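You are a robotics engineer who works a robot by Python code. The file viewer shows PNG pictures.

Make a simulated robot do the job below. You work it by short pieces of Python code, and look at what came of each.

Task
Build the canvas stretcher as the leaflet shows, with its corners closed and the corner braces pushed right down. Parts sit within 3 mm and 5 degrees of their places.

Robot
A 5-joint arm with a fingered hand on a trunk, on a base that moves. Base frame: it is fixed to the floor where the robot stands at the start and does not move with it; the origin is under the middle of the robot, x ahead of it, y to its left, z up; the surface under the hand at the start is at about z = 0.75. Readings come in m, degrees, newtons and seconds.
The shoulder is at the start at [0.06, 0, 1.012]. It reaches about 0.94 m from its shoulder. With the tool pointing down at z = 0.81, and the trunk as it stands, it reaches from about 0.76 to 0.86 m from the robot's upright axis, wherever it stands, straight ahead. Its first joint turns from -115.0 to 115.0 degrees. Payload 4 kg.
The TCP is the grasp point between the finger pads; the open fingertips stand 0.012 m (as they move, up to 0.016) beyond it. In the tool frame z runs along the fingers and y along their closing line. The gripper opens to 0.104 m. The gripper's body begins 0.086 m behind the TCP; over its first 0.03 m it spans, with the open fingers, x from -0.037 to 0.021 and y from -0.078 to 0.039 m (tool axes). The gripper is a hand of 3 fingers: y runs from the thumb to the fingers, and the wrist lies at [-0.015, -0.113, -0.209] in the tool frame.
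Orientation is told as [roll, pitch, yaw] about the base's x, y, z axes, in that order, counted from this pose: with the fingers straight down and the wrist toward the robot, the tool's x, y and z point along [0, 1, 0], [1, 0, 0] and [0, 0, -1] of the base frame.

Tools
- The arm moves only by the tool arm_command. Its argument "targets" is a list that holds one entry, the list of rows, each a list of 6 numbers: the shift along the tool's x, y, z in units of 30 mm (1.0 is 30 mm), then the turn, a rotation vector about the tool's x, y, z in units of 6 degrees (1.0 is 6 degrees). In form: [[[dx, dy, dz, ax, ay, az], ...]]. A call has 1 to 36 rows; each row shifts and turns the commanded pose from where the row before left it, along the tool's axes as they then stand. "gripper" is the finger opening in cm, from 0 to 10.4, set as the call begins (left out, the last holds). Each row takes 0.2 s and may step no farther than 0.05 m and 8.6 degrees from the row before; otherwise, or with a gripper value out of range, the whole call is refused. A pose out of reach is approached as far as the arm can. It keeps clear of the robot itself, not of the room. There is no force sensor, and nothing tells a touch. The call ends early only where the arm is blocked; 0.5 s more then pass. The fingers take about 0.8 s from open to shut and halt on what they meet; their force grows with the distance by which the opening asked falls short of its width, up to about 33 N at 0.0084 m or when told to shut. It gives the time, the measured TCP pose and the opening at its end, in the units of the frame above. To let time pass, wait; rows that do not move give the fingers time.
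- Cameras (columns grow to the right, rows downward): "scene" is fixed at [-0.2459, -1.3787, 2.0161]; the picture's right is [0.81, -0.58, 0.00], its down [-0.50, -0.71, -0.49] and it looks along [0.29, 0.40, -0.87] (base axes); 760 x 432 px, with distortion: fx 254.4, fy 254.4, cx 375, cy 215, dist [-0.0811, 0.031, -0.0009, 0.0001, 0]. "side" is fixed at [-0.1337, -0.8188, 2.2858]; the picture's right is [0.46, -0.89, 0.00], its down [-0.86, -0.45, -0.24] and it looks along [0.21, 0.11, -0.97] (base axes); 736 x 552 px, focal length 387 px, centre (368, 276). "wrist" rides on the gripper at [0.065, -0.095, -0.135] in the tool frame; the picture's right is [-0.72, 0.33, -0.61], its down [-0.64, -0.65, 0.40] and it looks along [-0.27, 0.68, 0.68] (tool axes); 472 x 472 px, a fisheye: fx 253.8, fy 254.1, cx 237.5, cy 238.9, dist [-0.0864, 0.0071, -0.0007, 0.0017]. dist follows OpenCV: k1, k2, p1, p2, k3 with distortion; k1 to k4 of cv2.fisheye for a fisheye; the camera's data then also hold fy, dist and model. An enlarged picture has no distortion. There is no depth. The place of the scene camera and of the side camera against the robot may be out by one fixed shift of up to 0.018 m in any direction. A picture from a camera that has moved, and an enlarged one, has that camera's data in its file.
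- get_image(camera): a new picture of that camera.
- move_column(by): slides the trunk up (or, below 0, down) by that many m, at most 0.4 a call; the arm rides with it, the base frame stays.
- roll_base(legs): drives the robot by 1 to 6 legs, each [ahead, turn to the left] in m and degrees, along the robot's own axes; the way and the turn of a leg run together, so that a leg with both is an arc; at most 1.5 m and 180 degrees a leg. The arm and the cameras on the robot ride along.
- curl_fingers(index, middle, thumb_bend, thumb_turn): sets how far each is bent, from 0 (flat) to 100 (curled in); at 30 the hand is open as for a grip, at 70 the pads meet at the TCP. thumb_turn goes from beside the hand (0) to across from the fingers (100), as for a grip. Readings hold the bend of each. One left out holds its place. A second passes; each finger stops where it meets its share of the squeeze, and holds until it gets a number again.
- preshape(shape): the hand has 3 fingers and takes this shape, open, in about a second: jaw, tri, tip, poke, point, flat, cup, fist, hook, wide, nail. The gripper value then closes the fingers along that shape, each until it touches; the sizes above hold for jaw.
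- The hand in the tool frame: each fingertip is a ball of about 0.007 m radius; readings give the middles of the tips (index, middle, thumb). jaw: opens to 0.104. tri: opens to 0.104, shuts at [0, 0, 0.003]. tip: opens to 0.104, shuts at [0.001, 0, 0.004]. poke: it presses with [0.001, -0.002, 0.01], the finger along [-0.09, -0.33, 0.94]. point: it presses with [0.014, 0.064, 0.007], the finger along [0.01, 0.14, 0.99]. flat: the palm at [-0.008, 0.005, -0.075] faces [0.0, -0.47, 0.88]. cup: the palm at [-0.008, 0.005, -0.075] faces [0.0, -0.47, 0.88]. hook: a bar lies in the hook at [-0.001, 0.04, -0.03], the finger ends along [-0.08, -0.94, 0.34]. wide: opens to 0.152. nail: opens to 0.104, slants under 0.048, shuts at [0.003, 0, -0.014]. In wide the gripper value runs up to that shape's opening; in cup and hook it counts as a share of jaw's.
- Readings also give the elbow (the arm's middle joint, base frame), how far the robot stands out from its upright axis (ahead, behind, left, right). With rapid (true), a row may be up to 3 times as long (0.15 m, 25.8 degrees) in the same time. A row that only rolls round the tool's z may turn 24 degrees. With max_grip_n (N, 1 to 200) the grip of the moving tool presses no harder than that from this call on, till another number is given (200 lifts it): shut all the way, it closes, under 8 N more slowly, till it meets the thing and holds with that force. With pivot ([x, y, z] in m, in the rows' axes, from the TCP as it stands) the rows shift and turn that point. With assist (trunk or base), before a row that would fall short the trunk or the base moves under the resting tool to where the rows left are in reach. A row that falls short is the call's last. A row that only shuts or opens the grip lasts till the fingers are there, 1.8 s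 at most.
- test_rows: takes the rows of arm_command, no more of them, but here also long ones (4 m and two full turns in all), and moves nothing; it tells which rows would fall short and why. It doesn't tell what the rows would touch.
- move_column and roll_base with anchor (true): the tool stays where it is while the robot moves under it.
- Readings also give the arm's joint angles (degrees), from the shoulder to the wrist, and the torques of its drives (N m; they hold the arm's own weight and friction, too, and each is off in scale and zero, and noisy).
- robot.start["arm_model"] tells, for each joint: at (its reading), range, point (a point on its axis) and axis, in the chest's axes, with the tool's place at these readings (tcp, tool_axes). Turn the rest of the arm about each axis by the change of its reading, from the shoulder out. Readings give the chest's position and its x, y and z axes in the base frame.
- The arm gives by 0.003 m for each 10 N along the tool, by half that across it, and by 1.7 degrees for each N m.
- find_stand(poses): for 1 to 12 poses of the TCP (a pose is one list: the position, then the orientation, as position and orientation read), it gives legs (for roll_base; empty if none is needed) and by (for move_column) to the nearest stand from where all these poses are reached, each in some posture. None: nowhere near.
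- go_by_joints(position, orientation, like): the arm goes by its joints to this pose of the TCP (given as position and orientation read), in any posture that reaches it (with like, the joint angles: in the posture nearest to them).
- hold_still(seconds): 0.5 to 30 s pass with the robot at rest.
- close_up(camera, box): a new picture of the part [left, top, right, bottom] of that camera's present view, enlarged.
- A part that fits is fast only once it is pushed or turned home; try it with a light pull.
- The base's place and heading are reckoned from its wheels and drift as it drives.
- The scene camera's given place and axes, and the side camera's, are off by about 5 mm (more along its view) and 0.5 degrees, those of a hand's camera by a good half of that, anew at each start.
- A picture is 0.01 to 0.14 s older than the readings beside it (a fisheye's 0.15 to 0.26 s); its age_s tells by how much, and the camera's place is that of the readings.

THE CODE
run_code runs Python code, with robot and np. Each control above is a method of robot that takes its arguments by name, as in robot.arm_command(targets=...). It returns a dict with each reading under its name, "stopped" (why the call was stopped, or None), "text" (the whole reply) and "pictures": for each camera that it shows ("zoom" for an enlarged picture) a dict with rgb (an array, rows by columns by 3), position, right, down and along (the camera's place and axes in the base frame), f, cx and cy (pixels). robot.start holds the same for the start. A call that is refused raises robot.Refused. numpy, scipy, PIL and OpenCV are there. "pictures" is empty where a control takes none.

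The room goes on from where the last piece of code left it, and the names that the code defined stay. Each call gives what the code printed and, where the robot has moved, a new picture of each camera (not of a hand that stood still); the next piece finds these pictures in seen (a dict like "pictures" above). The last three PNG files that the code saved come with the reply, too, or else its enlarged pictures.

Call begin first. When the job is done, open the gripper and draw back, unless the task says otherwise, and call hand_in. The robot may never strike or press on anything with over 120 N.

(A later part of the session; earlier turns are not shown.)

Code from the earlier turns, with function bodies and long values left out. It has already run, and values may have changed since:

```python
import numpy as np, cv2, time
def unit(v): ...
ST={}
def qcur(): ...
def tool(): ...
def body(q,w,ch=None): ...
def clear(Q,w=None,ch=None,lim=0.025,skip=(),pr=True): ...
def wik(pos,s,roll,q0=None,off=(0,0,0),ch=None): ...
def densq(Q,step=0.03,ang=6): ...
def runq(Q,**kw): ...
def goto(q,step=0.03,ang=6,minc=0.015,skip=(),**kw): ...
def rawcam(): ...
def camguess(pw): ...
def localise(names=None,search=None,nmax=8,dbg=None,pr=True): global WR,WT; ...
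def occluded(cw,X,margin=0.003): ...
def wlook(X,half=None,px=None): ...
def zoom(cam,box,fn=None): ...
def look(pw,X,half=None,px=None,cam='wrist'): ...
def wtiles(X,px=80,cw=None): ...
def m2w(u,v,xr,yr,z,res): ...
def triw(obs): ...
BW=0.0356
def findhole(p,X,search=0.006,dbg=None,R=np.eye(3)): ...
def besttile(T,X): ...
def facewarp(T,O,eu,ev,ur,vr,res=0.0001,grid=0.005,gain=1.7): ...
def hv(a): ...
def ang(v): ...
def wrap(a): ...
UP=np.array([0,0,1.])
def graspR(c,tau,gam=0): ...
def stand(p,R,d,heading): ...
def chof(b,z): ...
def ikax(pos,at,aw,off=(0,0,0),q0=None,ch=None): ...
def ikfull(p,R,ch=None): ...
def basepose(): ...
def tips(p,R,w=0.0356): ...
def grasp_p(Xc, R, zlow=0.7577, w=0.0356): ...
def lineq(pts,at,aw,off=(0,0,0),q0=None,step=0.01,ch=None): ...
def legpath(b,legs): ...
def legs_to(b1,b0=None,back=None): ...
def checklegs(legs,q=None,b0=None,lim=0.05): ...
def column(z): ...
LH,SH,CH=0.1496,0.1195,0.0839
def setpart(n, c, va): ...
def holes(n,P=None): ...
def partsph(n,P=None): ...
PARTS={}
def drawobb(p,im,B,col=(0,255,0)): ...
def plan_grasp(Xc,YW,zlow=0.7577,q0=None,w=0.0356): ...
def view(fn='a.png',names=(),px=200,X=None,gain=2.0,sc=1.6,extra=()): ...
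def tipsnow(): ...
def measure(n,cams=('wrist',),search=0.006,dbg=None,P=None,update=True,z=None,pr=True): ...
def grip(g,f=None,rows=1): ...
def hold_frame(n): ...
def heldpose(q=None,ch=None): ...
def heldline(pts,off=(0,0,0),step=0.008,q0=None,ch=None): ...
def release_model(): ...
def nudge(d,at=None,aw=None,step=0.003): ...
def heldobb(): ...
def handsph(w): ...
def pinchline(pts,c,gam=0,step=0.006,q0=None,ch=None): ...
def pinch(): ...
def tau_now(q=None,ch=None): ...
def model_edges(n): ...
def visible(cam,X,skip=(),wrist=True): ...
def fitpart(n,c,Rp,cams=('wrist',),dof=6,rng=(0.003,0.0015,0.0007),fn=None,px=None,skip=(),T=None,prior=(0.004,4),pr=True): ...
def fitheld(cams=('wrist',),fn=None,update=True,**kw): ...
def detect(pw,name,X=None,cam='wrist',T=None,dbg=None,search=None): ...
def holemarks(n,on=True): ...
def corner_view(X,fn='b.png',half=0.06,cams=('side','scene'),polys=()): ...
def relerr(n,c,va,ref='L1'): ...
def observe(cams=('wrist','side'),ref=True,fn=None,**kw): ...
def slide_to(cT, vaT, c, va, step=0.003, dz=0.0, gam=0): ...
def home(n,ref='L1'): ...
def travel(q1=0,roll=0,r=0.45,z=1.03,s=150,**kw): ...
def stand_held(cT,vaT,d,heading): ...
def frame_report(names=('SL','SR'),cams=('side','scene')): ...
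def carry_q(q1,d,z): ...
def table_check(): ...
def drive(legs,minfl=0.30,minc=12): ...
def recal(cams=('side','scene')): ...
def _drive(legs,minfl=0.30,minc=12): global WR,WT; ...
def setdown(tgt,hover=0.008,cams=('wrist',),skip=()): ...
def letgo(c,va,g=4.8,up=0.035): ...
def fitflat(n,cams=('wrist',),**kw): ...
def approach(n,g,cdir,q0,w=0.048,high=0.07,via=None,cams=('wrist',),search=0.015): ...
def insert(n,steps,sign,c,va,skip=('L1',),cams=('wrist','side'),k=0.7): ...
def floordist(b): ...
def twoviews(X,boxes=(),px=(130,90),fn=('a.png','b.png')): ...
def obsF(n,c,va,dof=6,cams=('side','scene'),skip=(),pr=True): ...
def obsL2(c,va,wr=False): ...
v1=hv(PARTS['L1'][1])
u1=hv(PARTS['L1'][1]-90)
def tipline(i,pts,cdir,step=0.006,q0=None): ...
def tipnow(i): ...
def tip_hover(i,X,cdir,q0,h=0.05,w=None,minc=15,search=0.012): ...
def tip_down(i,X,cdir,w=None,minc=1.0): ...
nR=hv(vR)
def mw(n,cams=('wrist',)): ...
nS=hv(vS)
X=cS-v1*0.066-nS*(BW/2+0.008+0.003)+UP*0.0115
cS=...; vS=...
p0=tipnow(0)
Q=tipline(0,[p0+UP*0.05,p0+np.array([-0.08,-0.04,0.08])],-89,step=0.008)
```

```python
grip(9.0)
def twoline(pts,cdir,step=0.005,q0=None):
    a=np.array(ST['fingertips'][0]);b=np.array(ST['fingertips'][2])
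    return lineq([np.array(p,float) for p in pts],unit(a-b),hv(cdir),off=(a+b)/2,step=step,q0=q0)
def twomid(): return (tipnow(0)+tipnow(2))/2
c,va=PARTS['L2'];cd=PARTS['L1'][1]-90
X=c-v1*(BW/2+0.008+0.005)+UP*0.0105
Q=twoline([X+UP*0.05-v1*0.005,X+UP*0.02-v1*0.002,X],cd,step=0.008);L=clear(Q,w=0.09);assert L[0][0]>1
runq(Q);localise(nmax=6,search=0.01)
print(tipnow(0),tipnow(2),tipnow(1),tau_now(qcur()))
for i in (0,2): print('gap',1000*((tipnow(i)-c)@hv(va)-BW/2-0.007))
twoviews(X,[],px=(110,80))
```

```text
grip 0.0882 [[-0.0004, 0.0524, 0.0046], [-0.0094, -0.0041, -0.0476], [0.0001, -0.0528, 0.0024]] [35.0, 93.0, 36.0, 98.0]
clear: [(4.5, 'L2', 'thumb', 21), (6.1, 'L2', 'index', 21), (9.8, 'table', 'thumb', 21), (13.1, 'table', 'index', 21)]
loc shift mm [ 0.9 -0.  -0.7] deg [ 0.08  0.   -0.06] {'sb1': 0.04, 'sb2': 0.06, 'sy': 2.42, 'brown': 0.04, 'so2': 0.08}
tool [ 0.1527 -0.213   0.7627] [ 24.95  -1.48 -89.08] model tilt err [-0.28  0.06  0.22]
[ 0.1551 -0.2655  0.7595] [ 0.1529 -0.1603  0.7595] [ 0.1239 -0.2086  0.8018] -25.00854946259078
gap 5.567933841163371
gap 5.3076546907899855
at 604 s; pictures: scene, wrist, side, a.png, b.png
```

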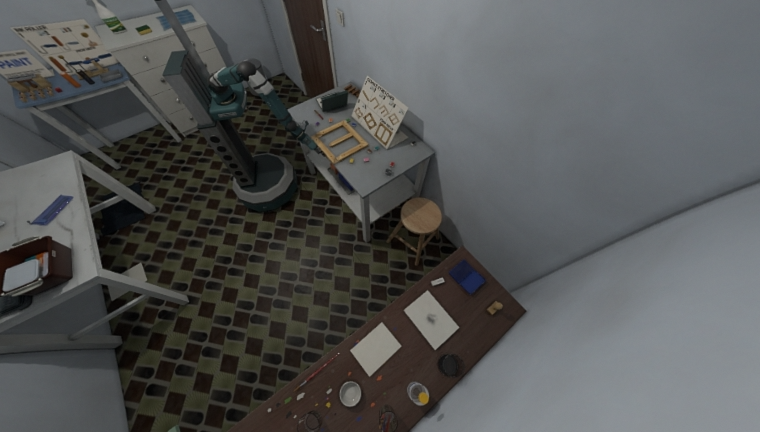

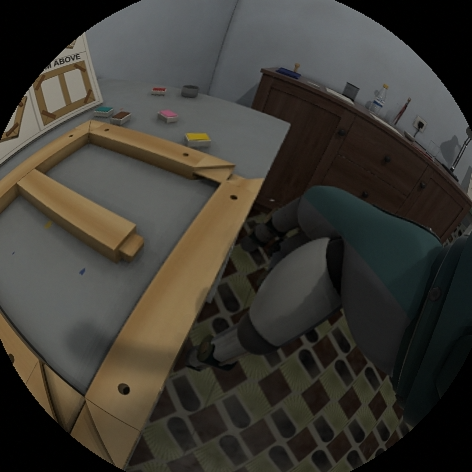

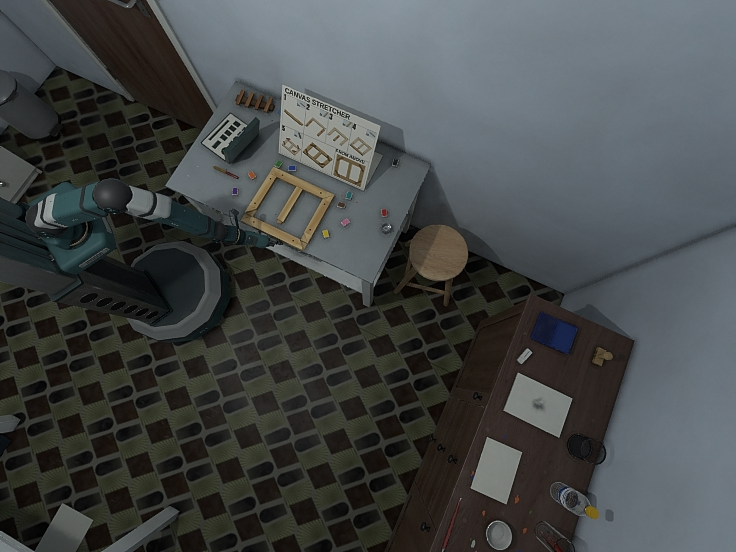

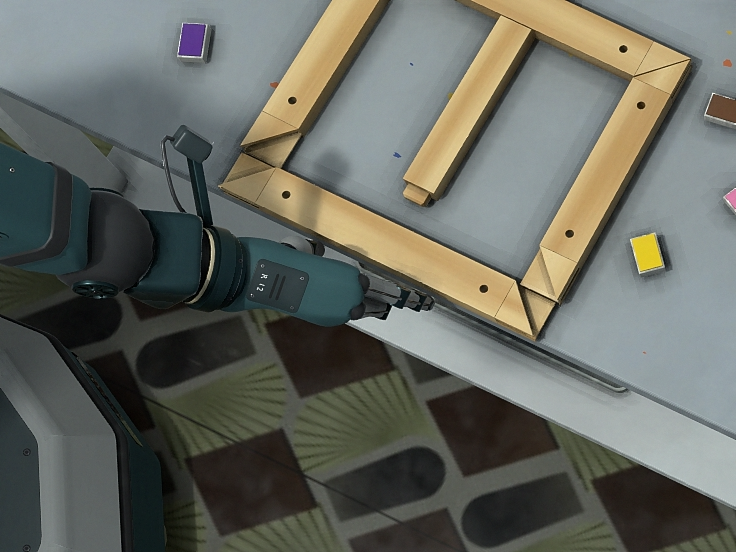

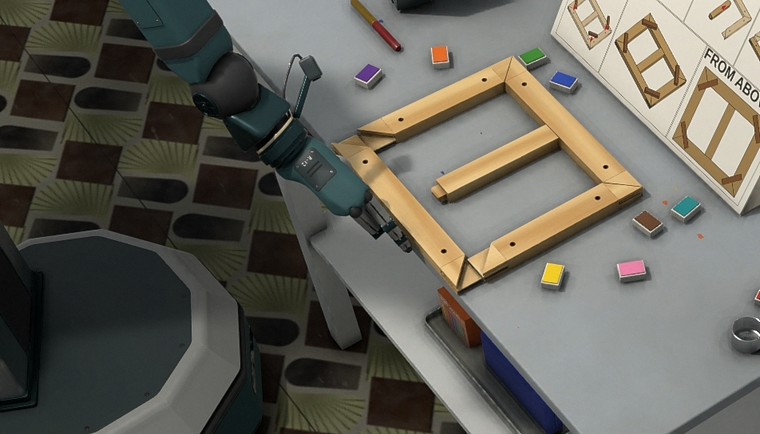

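```python
holemarks('L2',False)
def linedir():
    return ang(tipnow(0)-tipnow(2))
def pushL2(d,dlat=0,dyaw=0,dz=0,step=0.002,others=('SL','SR','CB')):
    old={n:PARTS[n] for n in PARTS}
    m=twomid();c,va=PARTS['L2'];free=max(0,(m-c)@hv(va)-BW/2-0.0075)
    runq(twoline([m+v1*d+u1*dlat+UP*dz],linedir()+dyaw,step=step))
    P=(c+v1*max(0,d-free)+u1*dlat,va);setpart('L2',*P)
    frame_report(tuple(others)+('L2',));holemarks('L2',False)
    mv={n:round(1000*float(np.linalg.norm(PARTS[n][0]-old[n][0])),2) for n in ('L1',)+tuple(others)};print('  moved',mv)
    localise(nmax=5,pr=False);print('  tips z',round(1000*(twomid()[2]-0.75),1))
    return max(mv.values())
m=pushL2(0.0065,dz=0.0013)
if m<0.4: m=pushL2(0.003)
if m<0.4: m=pushL2(0.004)
twoviews(np.array([0.25,-0.21,0.76]),[],px=(110,80))
```

```text
L1 (array([ 0.426 , -0.2086,  0.75  ]), 0.9807150036550638)
  SL gap 0.53  lat(+right) centre -1.80 tip -0.51 tail -3.09  yaw -0.62
  SR gap 1.12  lat(+right) centre 0.53 tip -0.51 tail 1.56  yaw 0.49
  CB gap 0.85  lat(+right) centre -0.06 tip 0.48 tail -0.61  yaw -0.37
  L2 gap 37.25  lat(+right) centre -1.38 tip -1.38 tail -1.38  yaw 0.04
  moved {'L1': 0.0, 'SL': 0.02, 'SR': 0.02, 'CB': 0.02}
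  tips z 10.7
L1 (array([ 0.426 , -0.2086,  0.75  ]), 0.9821120228800737)
  SL gap 0.52  lat(+right) centre -1.80 tip -0.51 tail -3.08  yaw -0.62
  SR gap 1.12  lat(+right) centre 0.52 tip -0.49 tail 1.54  yaw 0.49
  CB gap 0.85  lat(+right) centre -0.07 tip 0.46 tail -0.60  yaw -0.36
  L2 gap 34.35  lat(+right) centre -1.17 tip -1.17 tail -1.17  yaw -0.36
  moved {'L1': 0.0, 'SL': 0.01, 'SR': 0.0, 'CB': 0.0}
  tips z 10.8
L1 (array([ 0.426 , -0.2086,  0.75  ]), 0.9830501595320129)
  SL gap 0.52  lat(+right) centre -1.80 tip -0.52 tail -3.08  yaw -0.61
  SR gap 1.12  lat(+right) centre 0.52 tip -0.49 tail 1.53  yaw 0.49
  CB gap 0.85  lat(+right) centre -0.07 tip 0.46 tail -0.59  yaw -0.36
  L2 gap 30.30  lat(+right) centre -1.43 tip -1.43 tail -1.43  yaw -0.24
  moved {'L1': 0.01, 'SL': 0.0, 'SR': 0.0, 'CB': 0.01}
  tips z 10.6
at 607 s; pictures: scene, wrist, side, a.png, b.png
```

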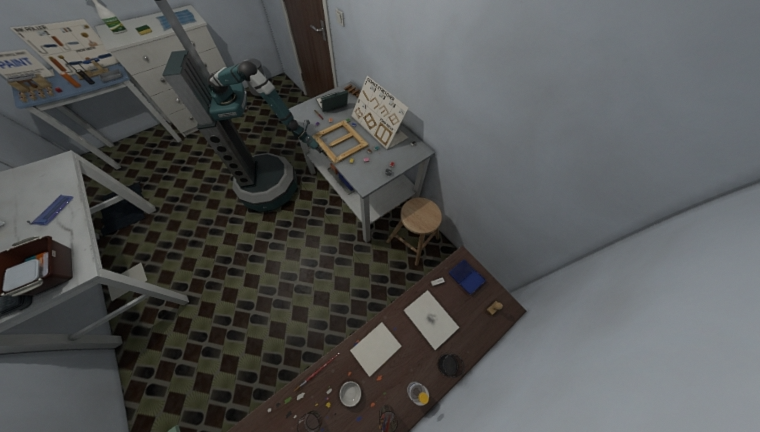

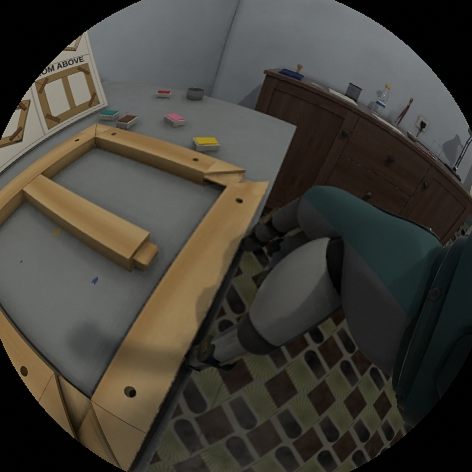

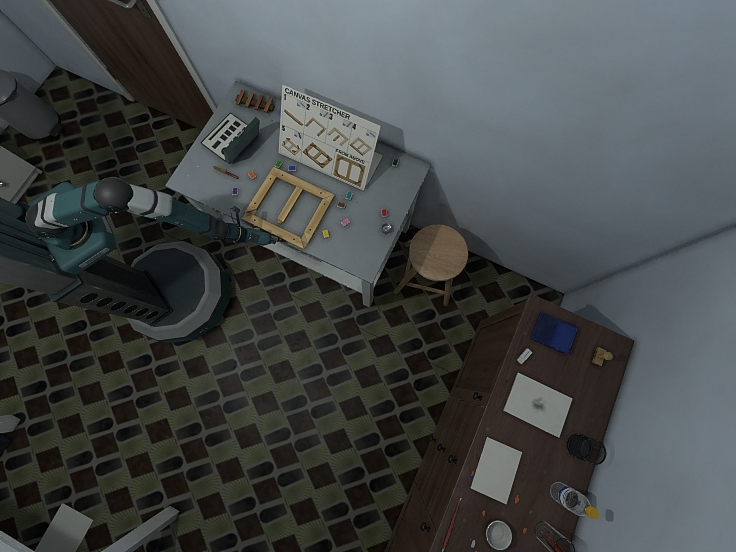

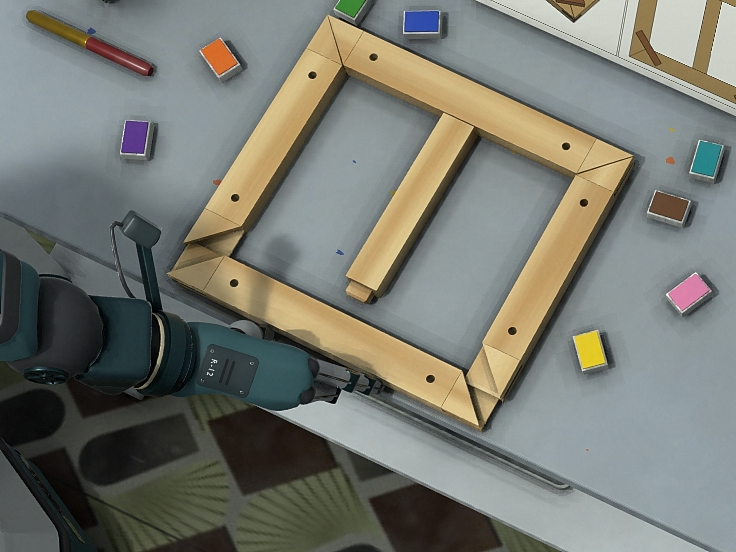

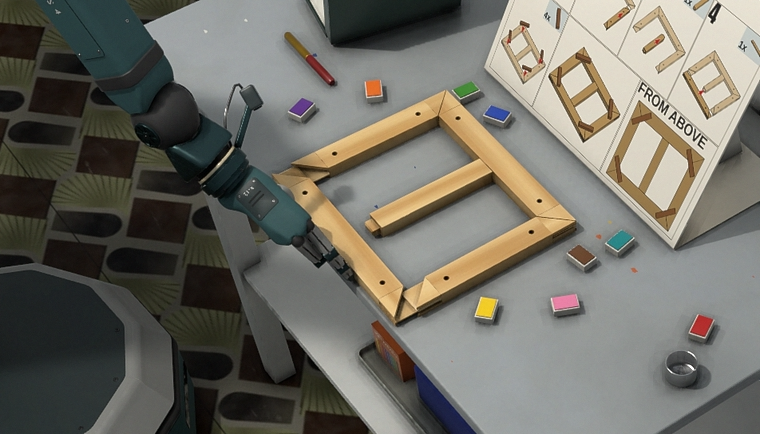

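```python
def l2err(): 
    c,va=PARTS['L2'];hc,hva=home('L2');d=c-hc;return -d@v1,d@u1,wrap(va-hva)
for tgt in (0.024,0.018,0.0135):
    g_,l_,y_=l2err()
    m=pushL2(g_-tgt,dlat=float(np.clip(-0.0005-l_,-0.001,0.001))*0.8,dyaw=-0.6*y_)
    if m>0.4: break
twoviews(np.array([0.25,-0.21,0.76]),[],px=(110,80))
```

```text
L1 (array([ 0.426 , -0.2086,  0.75  ]), 0.9808553106830686)
  SL gap 0.52  lat(+right) centre -1.80 tip -0.50 tail -3.11  yaw -0.63
  SR gap 1.13  lat(+right) centre 0.53 tip -0.49 tail 1.55  yaw 0.49
  CB gap 0.84  lat(+right) centre -0.07 tip 0.45 tail -0.59  yaw -0.36
  L2 gap 23.91  lat(+right) centre -1.02 tip -1.02 tail -1.02  yaw -0.31
  moved {'L1': 0.0, 'SL': 0.01, 'SR': 0.01, 'CB': 0.01}
  tips z 11.5
L1 (array([ 0.426 , -0.2086,  0.75  ]), 0.9795597529791564)
  SL gap 0.53  lat(+right) centre -1.80 tip -0.51 tail -3.09  yaw -0.62
  SR gap 1.12  lat(+right) centre 0.53 tip -0.50 tail 1.55  yaw 0.49
  CB gap 0.83  lat(+right) centre -0.07 tip 0.48 tail -0.61  yaw -0.37
  L2 gap 17.86  lat(+right) centre -0.90 tip -0.90 tail -0.90  yaw -0.06
  moved {'L1': 0.0, 'SL': 0.01, 'SR': 0.01, 'CB': 0.01}
  tips z 10.9
L1 (array([ 0.426 , -0.2086,  0.75  ]), 0.9784979322282652)
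  SL gap 0.53  lat(+right) centre -1.78 tip -0.50 tail -3.07  yaw -0.62
  SR gap 1.12  lat(+right) centre 0.53 tip -0.49 tail 1.56  yaw 0.49
  CB gap 0.82  lat(+right) centre -0.05 tip 0.47 tail -0.57  yaw -0.36
  L2 gap 13.68  lat(+right) centre -0.73 tip -0.73 tail -0.73  yaw -0.05
  moved {'L1': 0.01, 'SL': 0.01, 'SR': 0.01, 'CB': 0.01}
  tips z 10.8
at 612 s; pictures: scene, wrist, side, a.png, b.png
```

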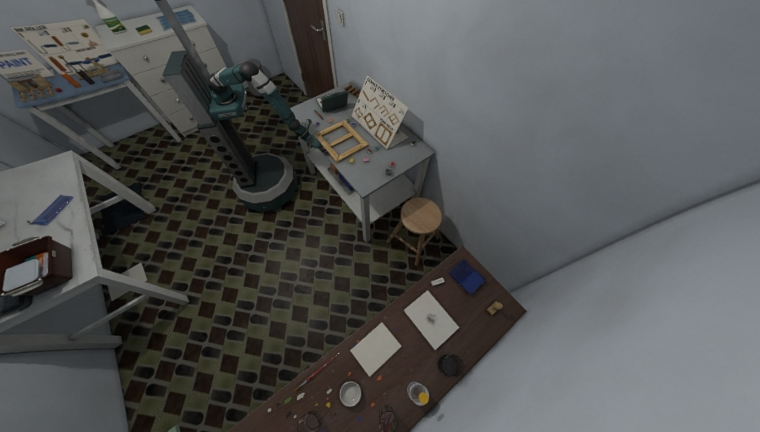

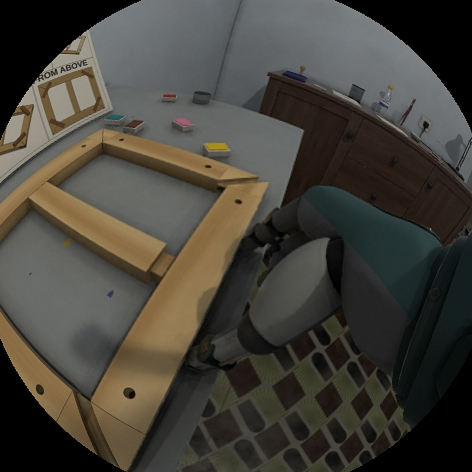

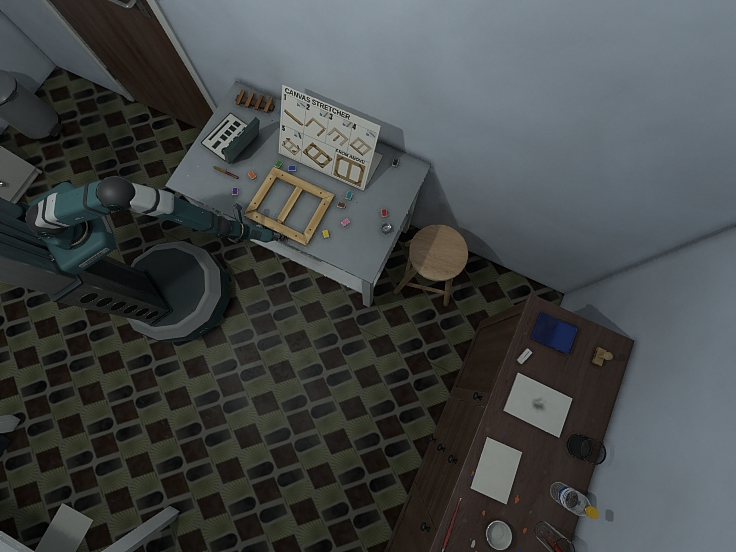

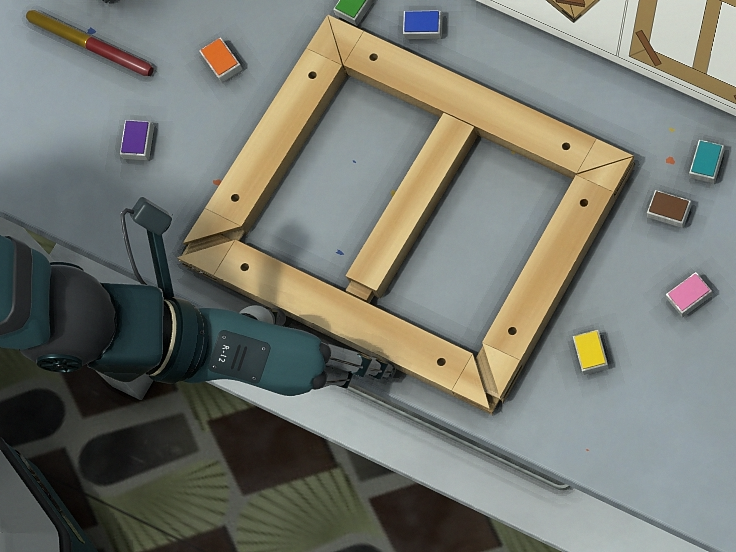

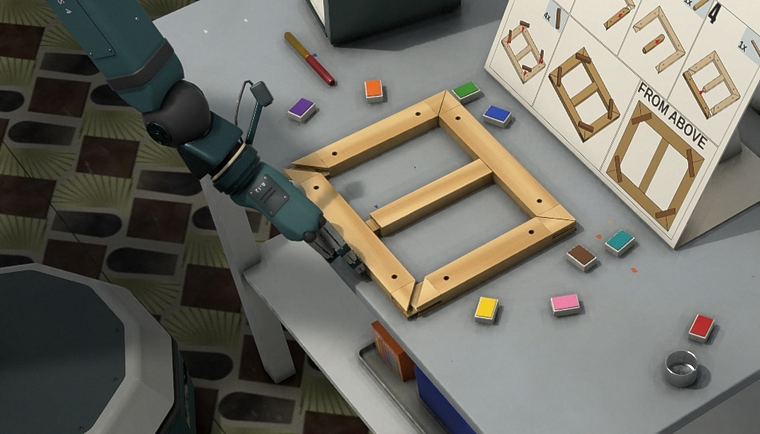

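```python
for tgt in (0.011,0.009,0.006,0.003):
    g_,l_,y_=l2err()
    m=pushL2(g_-tgt,dlat=float(np.clip(-0.0003-l_,-0.001,0.001))*0.5,dyaw=-0.6*y_,step=0.001)
    if m>0.7: break
twoviews(np.array([0.3,-0.21,0.76]),[],px=(110,80))
```

```text
L1 (array([ 0.426 , -0.2086,  0.75  ]), 0.9812519932600878)
  SL gap 0.52  lat(+right) centre -1.79 tip -0.50 tail -3.07  yaw -0.62
  SR gap 1.13  lat(+right) centre 0.53 tip -0.48 tail 1.55  yaw 0.49
  CB gap 0.80  lat(+right) centre -0.06 tip 0.45 tail -0.58  yaw -0.35
  L2 gap 10.51  lat(+right) centre -1.04 tip -1.04 tail -1.04  yaw 0.06
  moved {'L1': 0.0, 'SL': 0.0, 'SR': 0.01, 'CB': 0.02}
  tips z 11.6
L1 (array([ 0.426 , -0.2086,  0.75  ]), 0.979989582210635)
  SL gap 0.54  lat(+right) centre -1.80 tip -0.50 tail -3.10  yaw -0.62
  SR gap 1.12  lat(+right) centre 0.52 tip -0.49 tail 1.54  yaw 0.49
  CB gap 0.82  lat(+right) centre -0.06 tip 0.46 tail -0.58  yaw -0.36
  L2 gap 8.33  lat(+right) centre -0.63 tip -0.63 tail -0.63  yaw 0.10
  moved {'L1': 0.01, 'SL': 0.01, 'SR': 0.01, 'CB': 0.01}
  tips z 11.4
L1 (array([ 0.426 , -0.2086,  0.75  ]), 0.9800639584060775)
  SL gap 0.53  lat(+right) centre -1.80 tip -0.50 tail -3.09  yaw -0.62
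  SR gap 1.13  lat(+right) centre 0.52 tip -0.49 tail 1.54  yaw 0.49
  CB gap 0.85  lat(+right) centre -0.07 tip 0.47 tail -0.61  yaw -0.37
  L2 gap 6.00  lat(+right) centre -0.43 tip -0.43 tail -0.43  yaw -0.28
  moved {'L1': 0.0, 'SL': 0.01, 'SR': 0.01, 'CB': 0.04}
  tips z 11.4
L1 (array([ 0.426 , -0.2086,  0.75  ]), 0.9786798986565941)
  SL gap 0.54  lat(+right) centre -1.78 tip -0.50 tail -3.06  yaw -0.61
  SR gap 1.12  lat(+right) centre 0.54 tip -0.49 tail 1.57  yaw 0.49
  CB gap 0.81  lat(+right) centre 0.02 tip 0.47 tail -0.43  yaw -0.31
  L2 gap 2.97  lat(+right) centre -0.32 tip -0.32 tail -0.32  yaw 0.01
  moved {'L1': 0.01, 'SL': 0.0, 'SR': 0.0, 'CB': 0.09}
  tips z 10.8
at 618 s; pictures: scene, wrist, side, a.png, b.png
```

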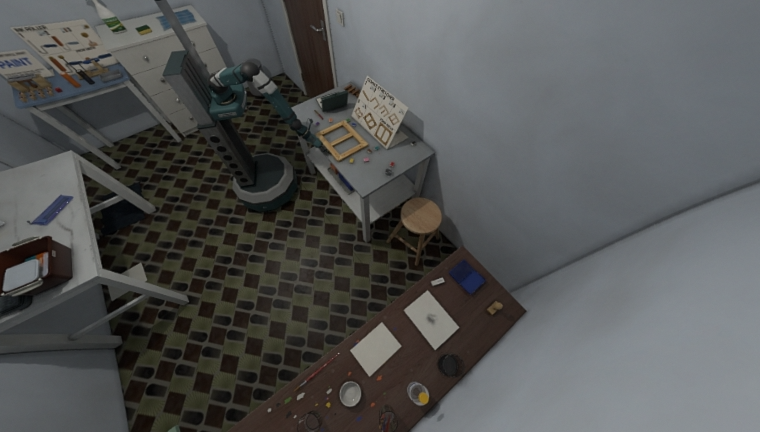

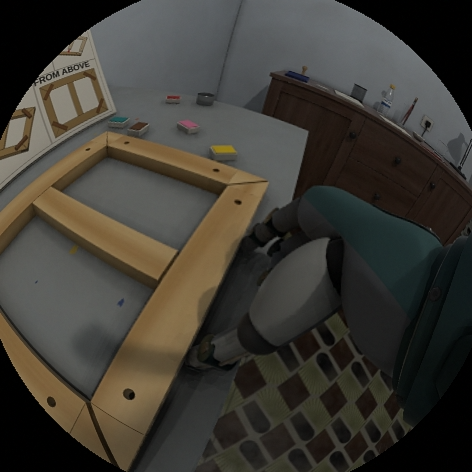

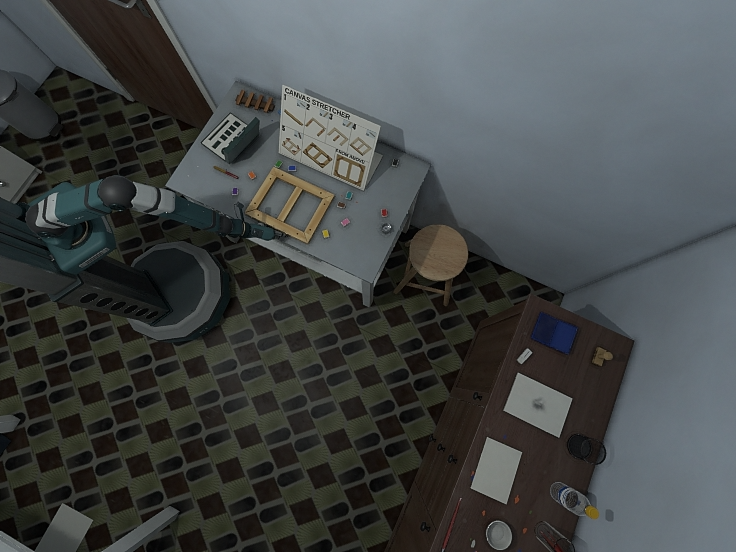

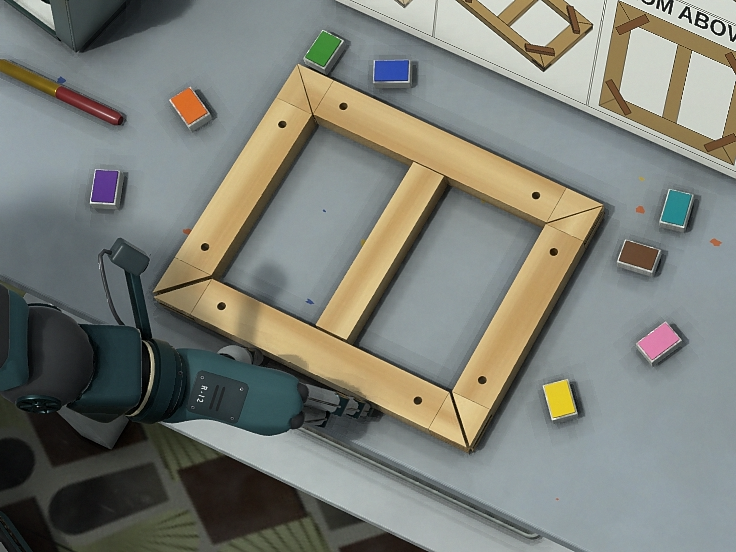

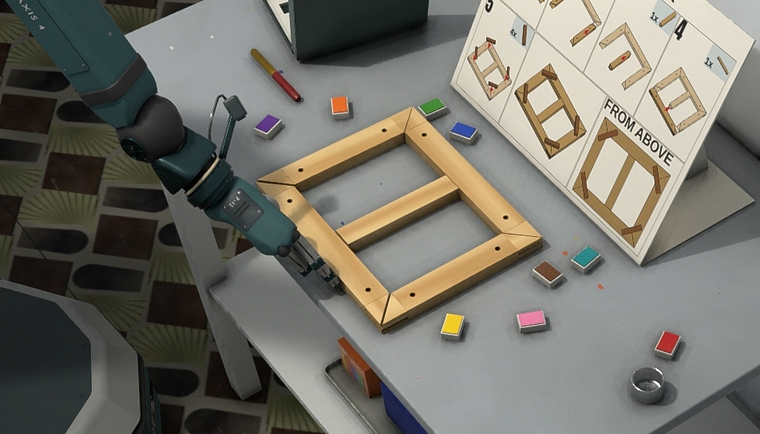

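```python
L10=PARTS['L1'][0].copy()
for k in range(6):
    g_,l_,y_=l2err()
    m=pushL2(0.0012 if k==0 else 0.0008,dyaw=-0.5*y_,step=0.001)
    if np.linalg.norm(PARTS['L1'][0]-L10)>0.00025: break
twoviews(np.array([0.32,-0.21,0.76]),[],px=(100,75))
```

```text
L1 (array([ 0.426 , -0.2086,  0.75  ]), 0.9792537823945509)
  SL gap 0.53  lat(+right) centre -1.80 tip -0.50 tail -3.10  yaw -0.62
  SR gap 1.12  lat(+right) centre 0.53 tip -0.49 tail 1.54  yaw 0.49
  CB gap 0.71  lat(+right) centre 0.04 tip 0.43 tail -0.36  yaw -0.27
  L2 gap 2.48  lat(+right) centre -0.19 tip -0.19 tail -0.19  yaw 0.08
  moved {'L1': 0.01, 'SL': 0.01, 'SR': 0.01, 'CB': 0.1}
  tips z 10.8
L1 (array([ 0.426 , -0.2086,  0.75  ]), 0.9781103520655279)
  SL gap 0.54  lat(+right) centre -1.78 tip -0.50 tail -3.07  yaw -0.62
  SR gap 1.05  lat(+right) centre 0.53 tip -0.50 tail 1.55  yaw 0.49
  CB gap 0.41  lat(+right) centre 0.06 tip 0.46 tail -0.34  yaw -0.28
  L2 gap 0.67  lat(+right) centre -0.18 tip -0.18 tail -0.18  yaw -0.10
  moved {'L1': 0.0, 'SL': 0.01, 'SR': 0.07, 'CB': 0.3}
  tips z 10.8
L1 (array([ 0.426 , -0.2086,  0.75  ]), 0.9797119377231809)
  SL gap 0.53  lat(+right) centre -1.79 tip -0.49 tail -3.10  yaw -0.63
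  SR gap 1.03  lat(+right) centre 0.52 tip -0.49 tail 1.53  yaw 0.48
  CB gap 0.37  lat(+right) centre 0.05 tip 0.44 tail -0.35  yaw -0.27
  L2 gap 0.60  lat(+right) centre -0.13 tip -0.13 tail -0.13  yaw -0.09
  moved {'L1': 0.0, 'SL': 0.01, 'SR': 0.03, 'CB': 0.04}
  tips z 10.7
L1 (array([ 0.426 , -0.2086,  0.75  ]), 0.980911404652403)
  SL gap 0.48  lat(+right) centre -1.81 tip -0.53 tail -3.09  yaw -0.61
  SR gap 0.44  lat(+right) centre 0.52 tip -0.39 tail 1.43  yaw 0.44
  CB gap 0.03  lat(+right) centre 0.04 tip 0.38 tail -0.29  yaw -0.23
  L2 gap 0.26  lat(+right) centre -0.07 tip -0.07 tail -0.07  yaw 0.03
  moved {'L1': 0.01, 'SL': 0.05, 'SR': 0.59, 'CB': 0.34}
  tips z 12.1
L1 (array([ 0.4265, -0.2086,  0.75  ]), 0.9011339845616249)
  SL gap 0.62  lat(+right) centre -1.60 tip -0.68 tail -2.51  yaw -0.44
  SR gap -0.38  lat(+right) centre 0.79 tip 0.07 tail 1.51  yaw 0.35
  CB gap -0.36  lat(+right) centre 0.20 tip 0.24 tail 0.15  yaw -0.03
  L2 gap -0.07  lat(+right) centre 0.38 tip 0.38 tail 0.38  yaw 0.26
  moved {'L1': 0.49, 'SL': 0.54, 'SR': 1.14, 'CB': 0.87}
  tips z 12.4
at 623 s; pictures: scene, wrist, side, a.png, b.png
```

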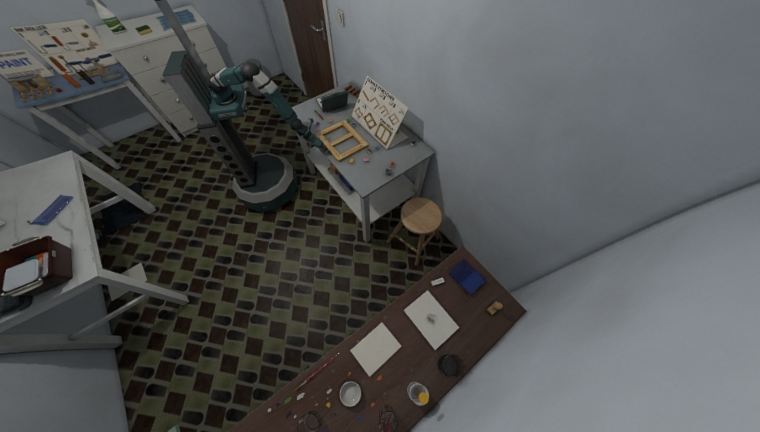

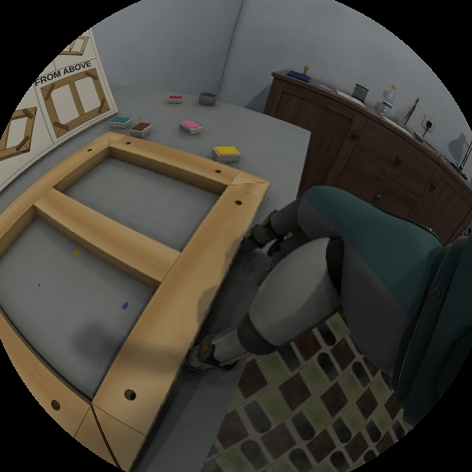

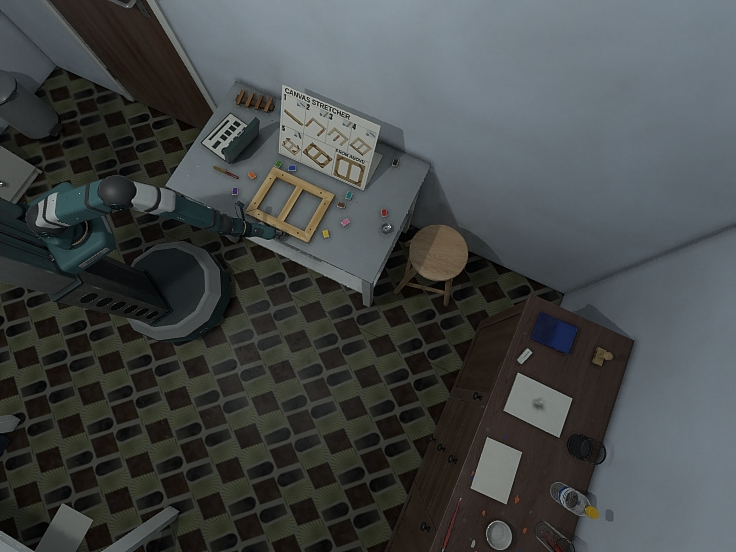

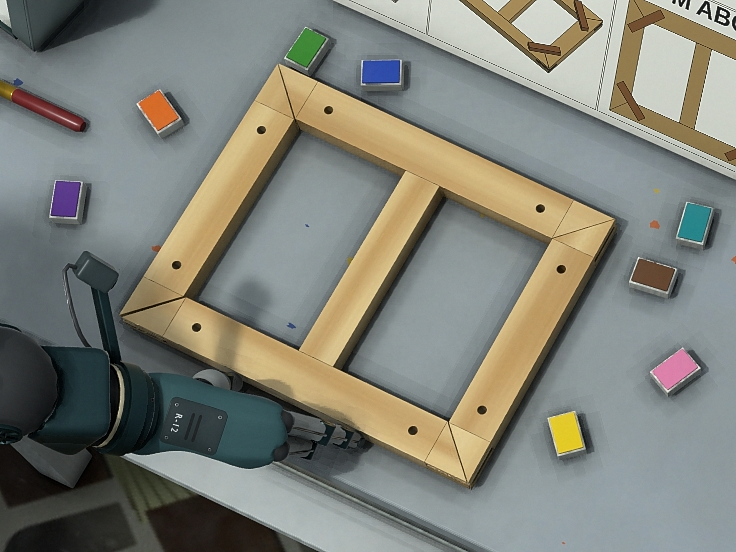

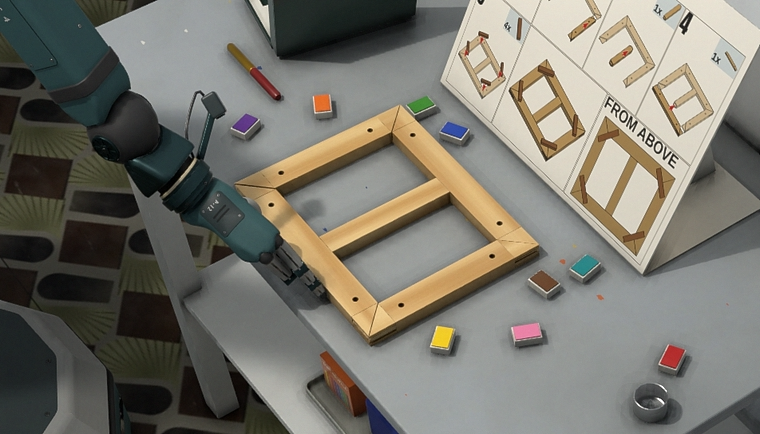

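```python
def corners(pr=True):
    c1,va1=PARTS['L1'];u=hv(va1-90);v=hv(va1);out={}
    for nm,Ln,Sn in (('FL','L1','SL'),('FR','L1','SR'),('NL','L2','SL'),('NR','L2','SR')):
        HL=np.array(holes(Ln));HS=np.array(holes(Sn));D=np.linalg.norm(HL[:,None]-HS[None],axis=2);i,j=np.unravel_index(D.argmin(),D.shape)
        d=HS[j]-HL[i];out[nm]=(HL[i],HS[j])
        if pr: print('  %s short bar out %.2f, long bar out %.2f, hole spacing %.2f'%(nm,1000*abs(d@u)-37.9,1000*abs(d@v)-38.0,1000*np.linalg.norm(d)))
    return out
corners()
m_=twomid();Q=twoline([m_-v1*0.006,m_-v1*0.008+UP*0.06],linedir(),step=0.006);clear(Q,w=0.09);runq(Q)
grip(5.2)
holemarks('L2');holemarks('SL',False)
cS,vS=PARTS['SL'];nS=hv(vS)
X=cS-v1*0.045+nS*(BW/2+0.008+0.003)+UP*0.012
tip_hover(2,X,-89,[21,58,110,-45,59])
tip_down(2,X,-89)
g_,l_,y_=mw('SL');cS,vS=PARTS['SL'];print('   thumb gap',1000*((tipnow(2)-cS)@hv(vS)-BW/2-0.007))
view('a.png',names=('SL','purple'),px=200,X=X)
```

```text
FL short bar out 1.11, long bar out 0.62, hole spacing 54.89
  FR short bar out 0.40, long bar out -0.38, hole spacing 53.68
  NL short bar out 2.47, long bar out -0.25, hole spacing 55.27
  NR short bar out 0.79, long bar out -0.11, hole spacing 54.15
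clear: [(-0.7, 'L2', 'thumb', 0), (-0.6, 'L2', 'index', 0), (3.5, 'table', 'thumb', 0), (5.3, 'table', 'index', 1)]
grip 0.0513 [[0.0006, 0.0321, 0.0041], [-0.0094, -0.0041, -0.0476], [0.0, -0.034, 0.0029]] [50.0, 93.0, 50.0, 100.0]
clear: [(34.8, 'SL', 'thumb', 7), (36.0, 'L2', 'thumb', 5), (38.0, 'L2', 'index', 5), (39.1, 'CB', 'index', 5), (41.6, 'SL', 'index', 10)]
clear: [(1.9, 'SL', 'middle', 11), (2.4, 'SL', 'thumb', 10), (2.8, 'L2', 'middle', 11), (3.9, 'table', 'thumb', 11), (4.8, 'table', 'index', 11)]
tip err [ 1.0487  0.5852 -0.9592]
  (one hole)
  SL gap 0.62  lat(+right) centre -1.34 tip -0.48 tail -2.21  yaw -0.41
   thumb gap 4.386275901452071
at 634 s; pictures: scene, wrist, side, a.png
```

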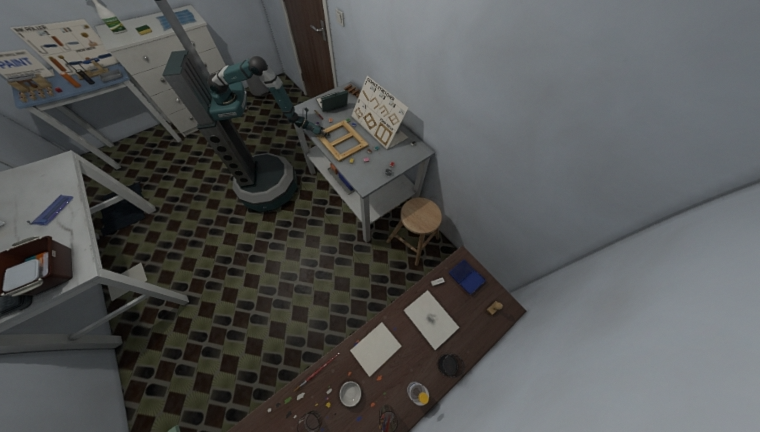

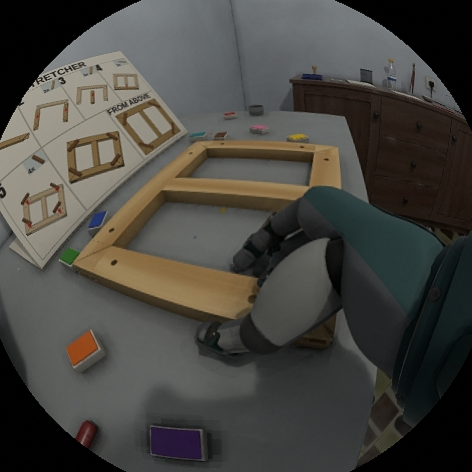

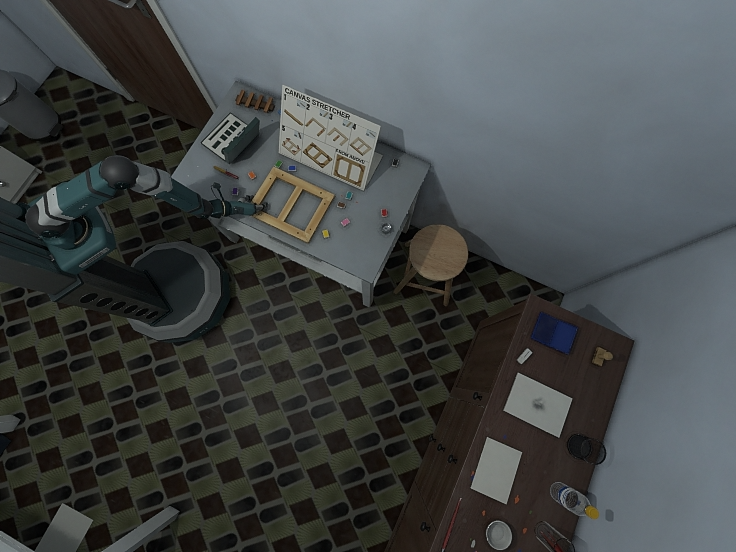

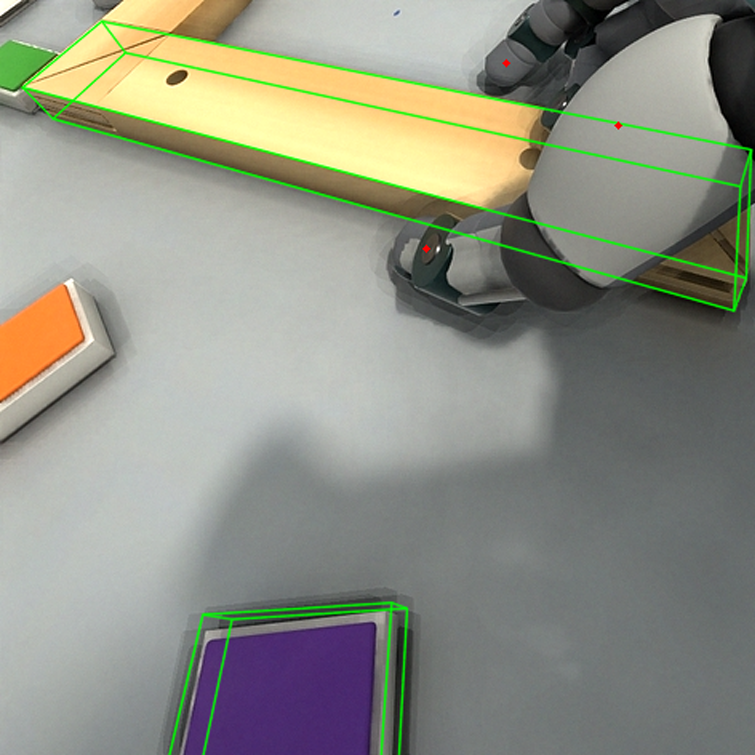

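```python
def meas_all(names=('L1','L2','SL','SR'),cams=('side','scene','wrist')):
    localise(nmax=5,pr=False);mv={}
    for n in names:
        old=PARTS[n];o=measure(n,cams=('side','scene'),pr=False,search=0.004,update=False)
        if any(k is None for k in o):
            o=measure(n,cams=cams,pr=False,search=0.004,update=False)
        if any(k is None for k in o):
            print('  ',n,'by edges');fitflat(n,('wrist','side'),pr=False)
        else:
            u=unit(o[1]-o[0]);setpart(n,np.r_[(o[0]+o[1])[:2]/2,0.75],wrap(ang(u)+90))
        d=PARTS[n][0]-old[0];mv[n]=(round(1000*float(d@u1),2),round(1000*float(d@v1),2),round(float(wrap(PARTS[n][1]-old[1])),2))
    print('  moved (right,away,yaw)',mv);corners();return mv
for n in ('L1','L2','SL','SR'): holemarks(n,False)
ref={n:PARTS[n] for n in PARTS}
for k in range(8):
    nudge(-nS*(0.0038 if k==0 else 0.0008))
    meas_all()
    if max(np.linalg.norm(PARTS[n][0]-ref[n][0]) for n in ('L1','L2'))>0.0003: break
view('a.png',names=('SL','purple'),px=200,X=X)
```

```text
moved (right,away,yaw) {'L1': (-0.0, 0.01, 0.02), 'L2': (-0.09, 0.07, -0.04), 'SL': (0.18, 0.0, 0.19), 'SR': (0.0, -0.01, -0.01)}
  FL short bar out 0.92, long bar out 0.59, hole spacing 54.74
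  FR short bar out 0.41, long bar out -0.32, hole spacing 53.73
  NL short bar out 1.70, long bar out -0.37, hole spacing 54.63
  NR short bar out 0.88, long bar out -0.13, hole spacing 54.20
  moved (right,away,yaw) {'L1': (-0.0, -0.01, -0.0), 'L2': (0.02, -0.01, 0.0), 'SL': (0.57, -0.13, 0.32), 'SR': (-0.03, 0.0, 0.0)}
  FL short bar out 0.71, long bar out 0.72, hole spacing 54.68
  FR short bar out 0.38, long bar out -0.33, hole spacing 53.70
  NL short bar out 0.79, long bar out -0.48, hole spacing 53.90
  NR short bar out 0.83, long bar out -0.12, hole spacing 54.18
   SL by edges
  moved (right,away,yaw) {'L1': (-0.0, -0.01, 0.0), 'L2': (-0.03, 0.01, 0.01), 'SL': (0.42, 0.05, 0.15), 'SR': (0.03, -0.01, 0.0)}
  FL short bar out 0.46, long bar out 0.65, hole spacing 54.46
  FR short bar out 0.40, long bar out -0.33, hole spacing 53.73
  NL short bar out 0.18, long bar out -0.43, hole spacing 53.49
  NR short bar out 0.90, long bar out -0.15, hole spacing 54.20
   SL by edges
  moved (right,away,yaw) {'L1': (0.01, -0.0, -0.0), 'L2': (0.27, -0.16, 0.06), 'SL': (0.6, 0.13, -0.01), 'SR': (0.0, -0.0, -0.01)}
  FL short bar out -0.14, long bar out 0.53, hole spacing 53.94
  FR short bar out 0.41, long bar out -0.33, hole spacing 53.73
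  NL short bar out -0.14, long bar out -0.04, hole spacing 53.54
  NR short bar out 0.61, long bar out -0.10, hole spacing 54.04
   SL by edges
  moved (right,away,yaw) {'L1': (0.16, 0.06, -0.0), 'L2': (0.99, 0.03, -0.08), 'SL': (0.5, 0.12, 0.25), 'SR': (0.11, 0.04, 0.05)}
  FL short bar out -0.20, long bar out 0.48, hole spacing 53.87
  FR short bar out 0.31, long bar out -0.31, hole spacing 53.67
  NL short bar out 0.08, long bar out -0.08, hole spacing 53.67
  NR short bar out -0.20, long bar out 0.04, hole spacing 53.56
at 639 s; pictures: scene, wrist, side, a.png
```

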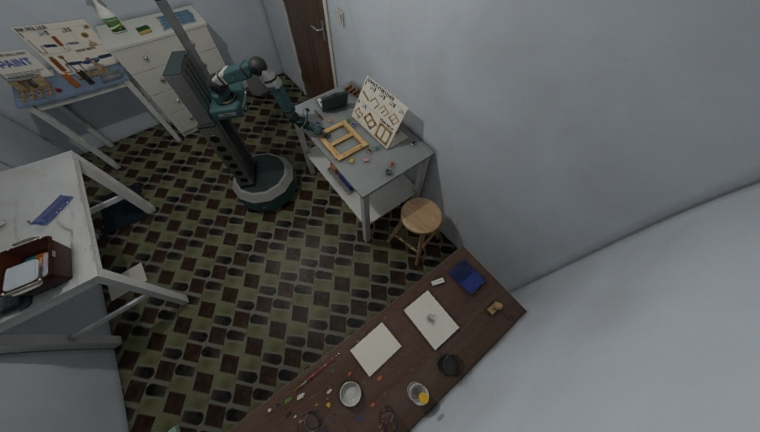

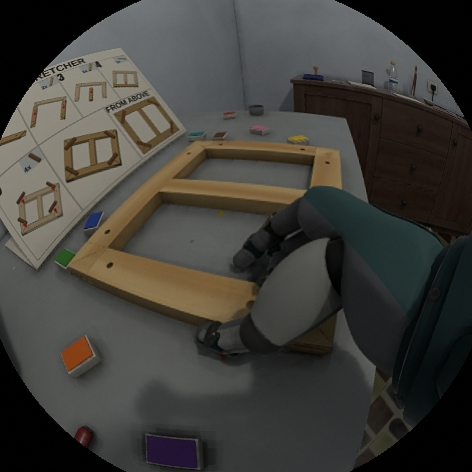

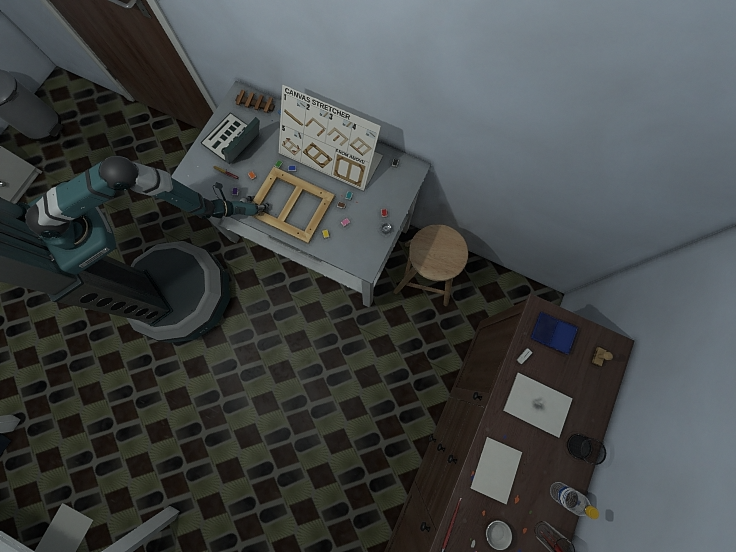

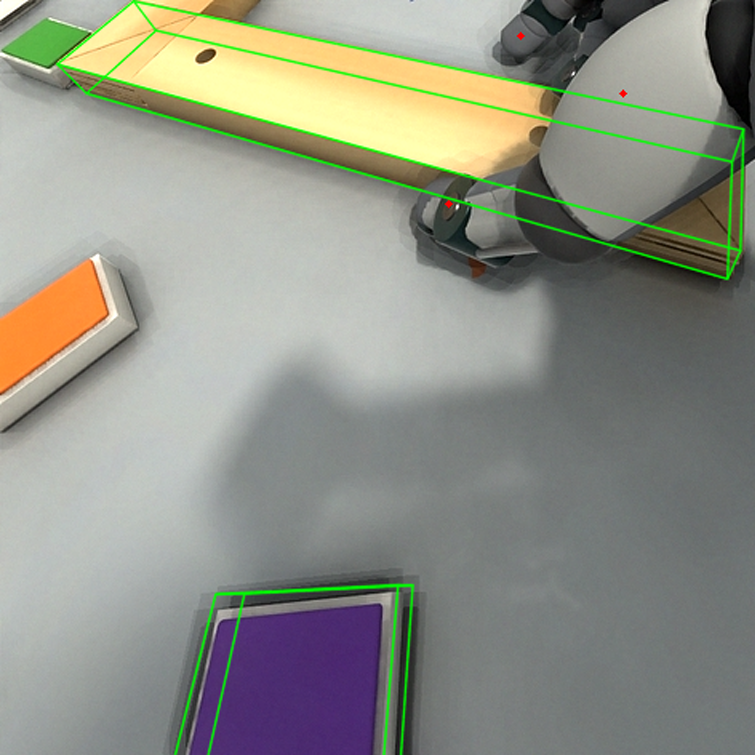

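```python
nudge(nS*0.003)
p0=tipnow(2);Q=tipline(2,[p0+UP*0.05,p0+np.array([-0.08,0.02,0.11])],-89,step=0.008);clear(Q,w=0.051);runq(Q)
localise(nmax=5,pr=False)
frame_report(('SL','SR','CB','L2'));corners()
twoviews(np.array([0.32,-0.21,0.76]),[],px=(100,75))
```

```text
clear: [(1.6, 'SL', 'thumb', 0), (1.7, 'SL', 'middle', 0), (3.4, 'table', 'thumb', 0), (3.5, 'L2', 'middle', 0), (4.3, 'table', 'index', 0), (13.8, 'SL', 'index', 0), (17.8, 'L2', 'thumb', 0), (18.5, 'table', 'middle', 0), (18.7, 'L2', 'index', 0)]
L1 (array([ 0.4266, -0.2087,  0.75  ]), 0.9249847602499699)
  SL gap 0.38  lat(+right) centre 0.49 tip -0.25 tail 1.23  yaw 0.35
  SR gap -0.32  lat(+right) centre 0.72 tip -0.06 tail 1.50  yaw 0.37
  CB gap -0.56  lat(+right) centre 0.35 tip -0.05 tail 0.74  yaw 0.27
  L2 gap 0.08  lat(+right) centre 1.22 tip 1.22 tail 1.22  yaw 0.27
  FL short bar out -0.10, long bar out 0.38, hole spacing 53.87
  FR short bar out 0.30, long bar out -0.32, hole spacing 53.66
  NL short bar out 0.33, long bar out 0.13, hole spacing 54.00
  NR short bar out -0.08, long bar out -0.03, hole spacing 53.59
at 645 s; pictures: scene, wrist, side, a.png, b.png
```

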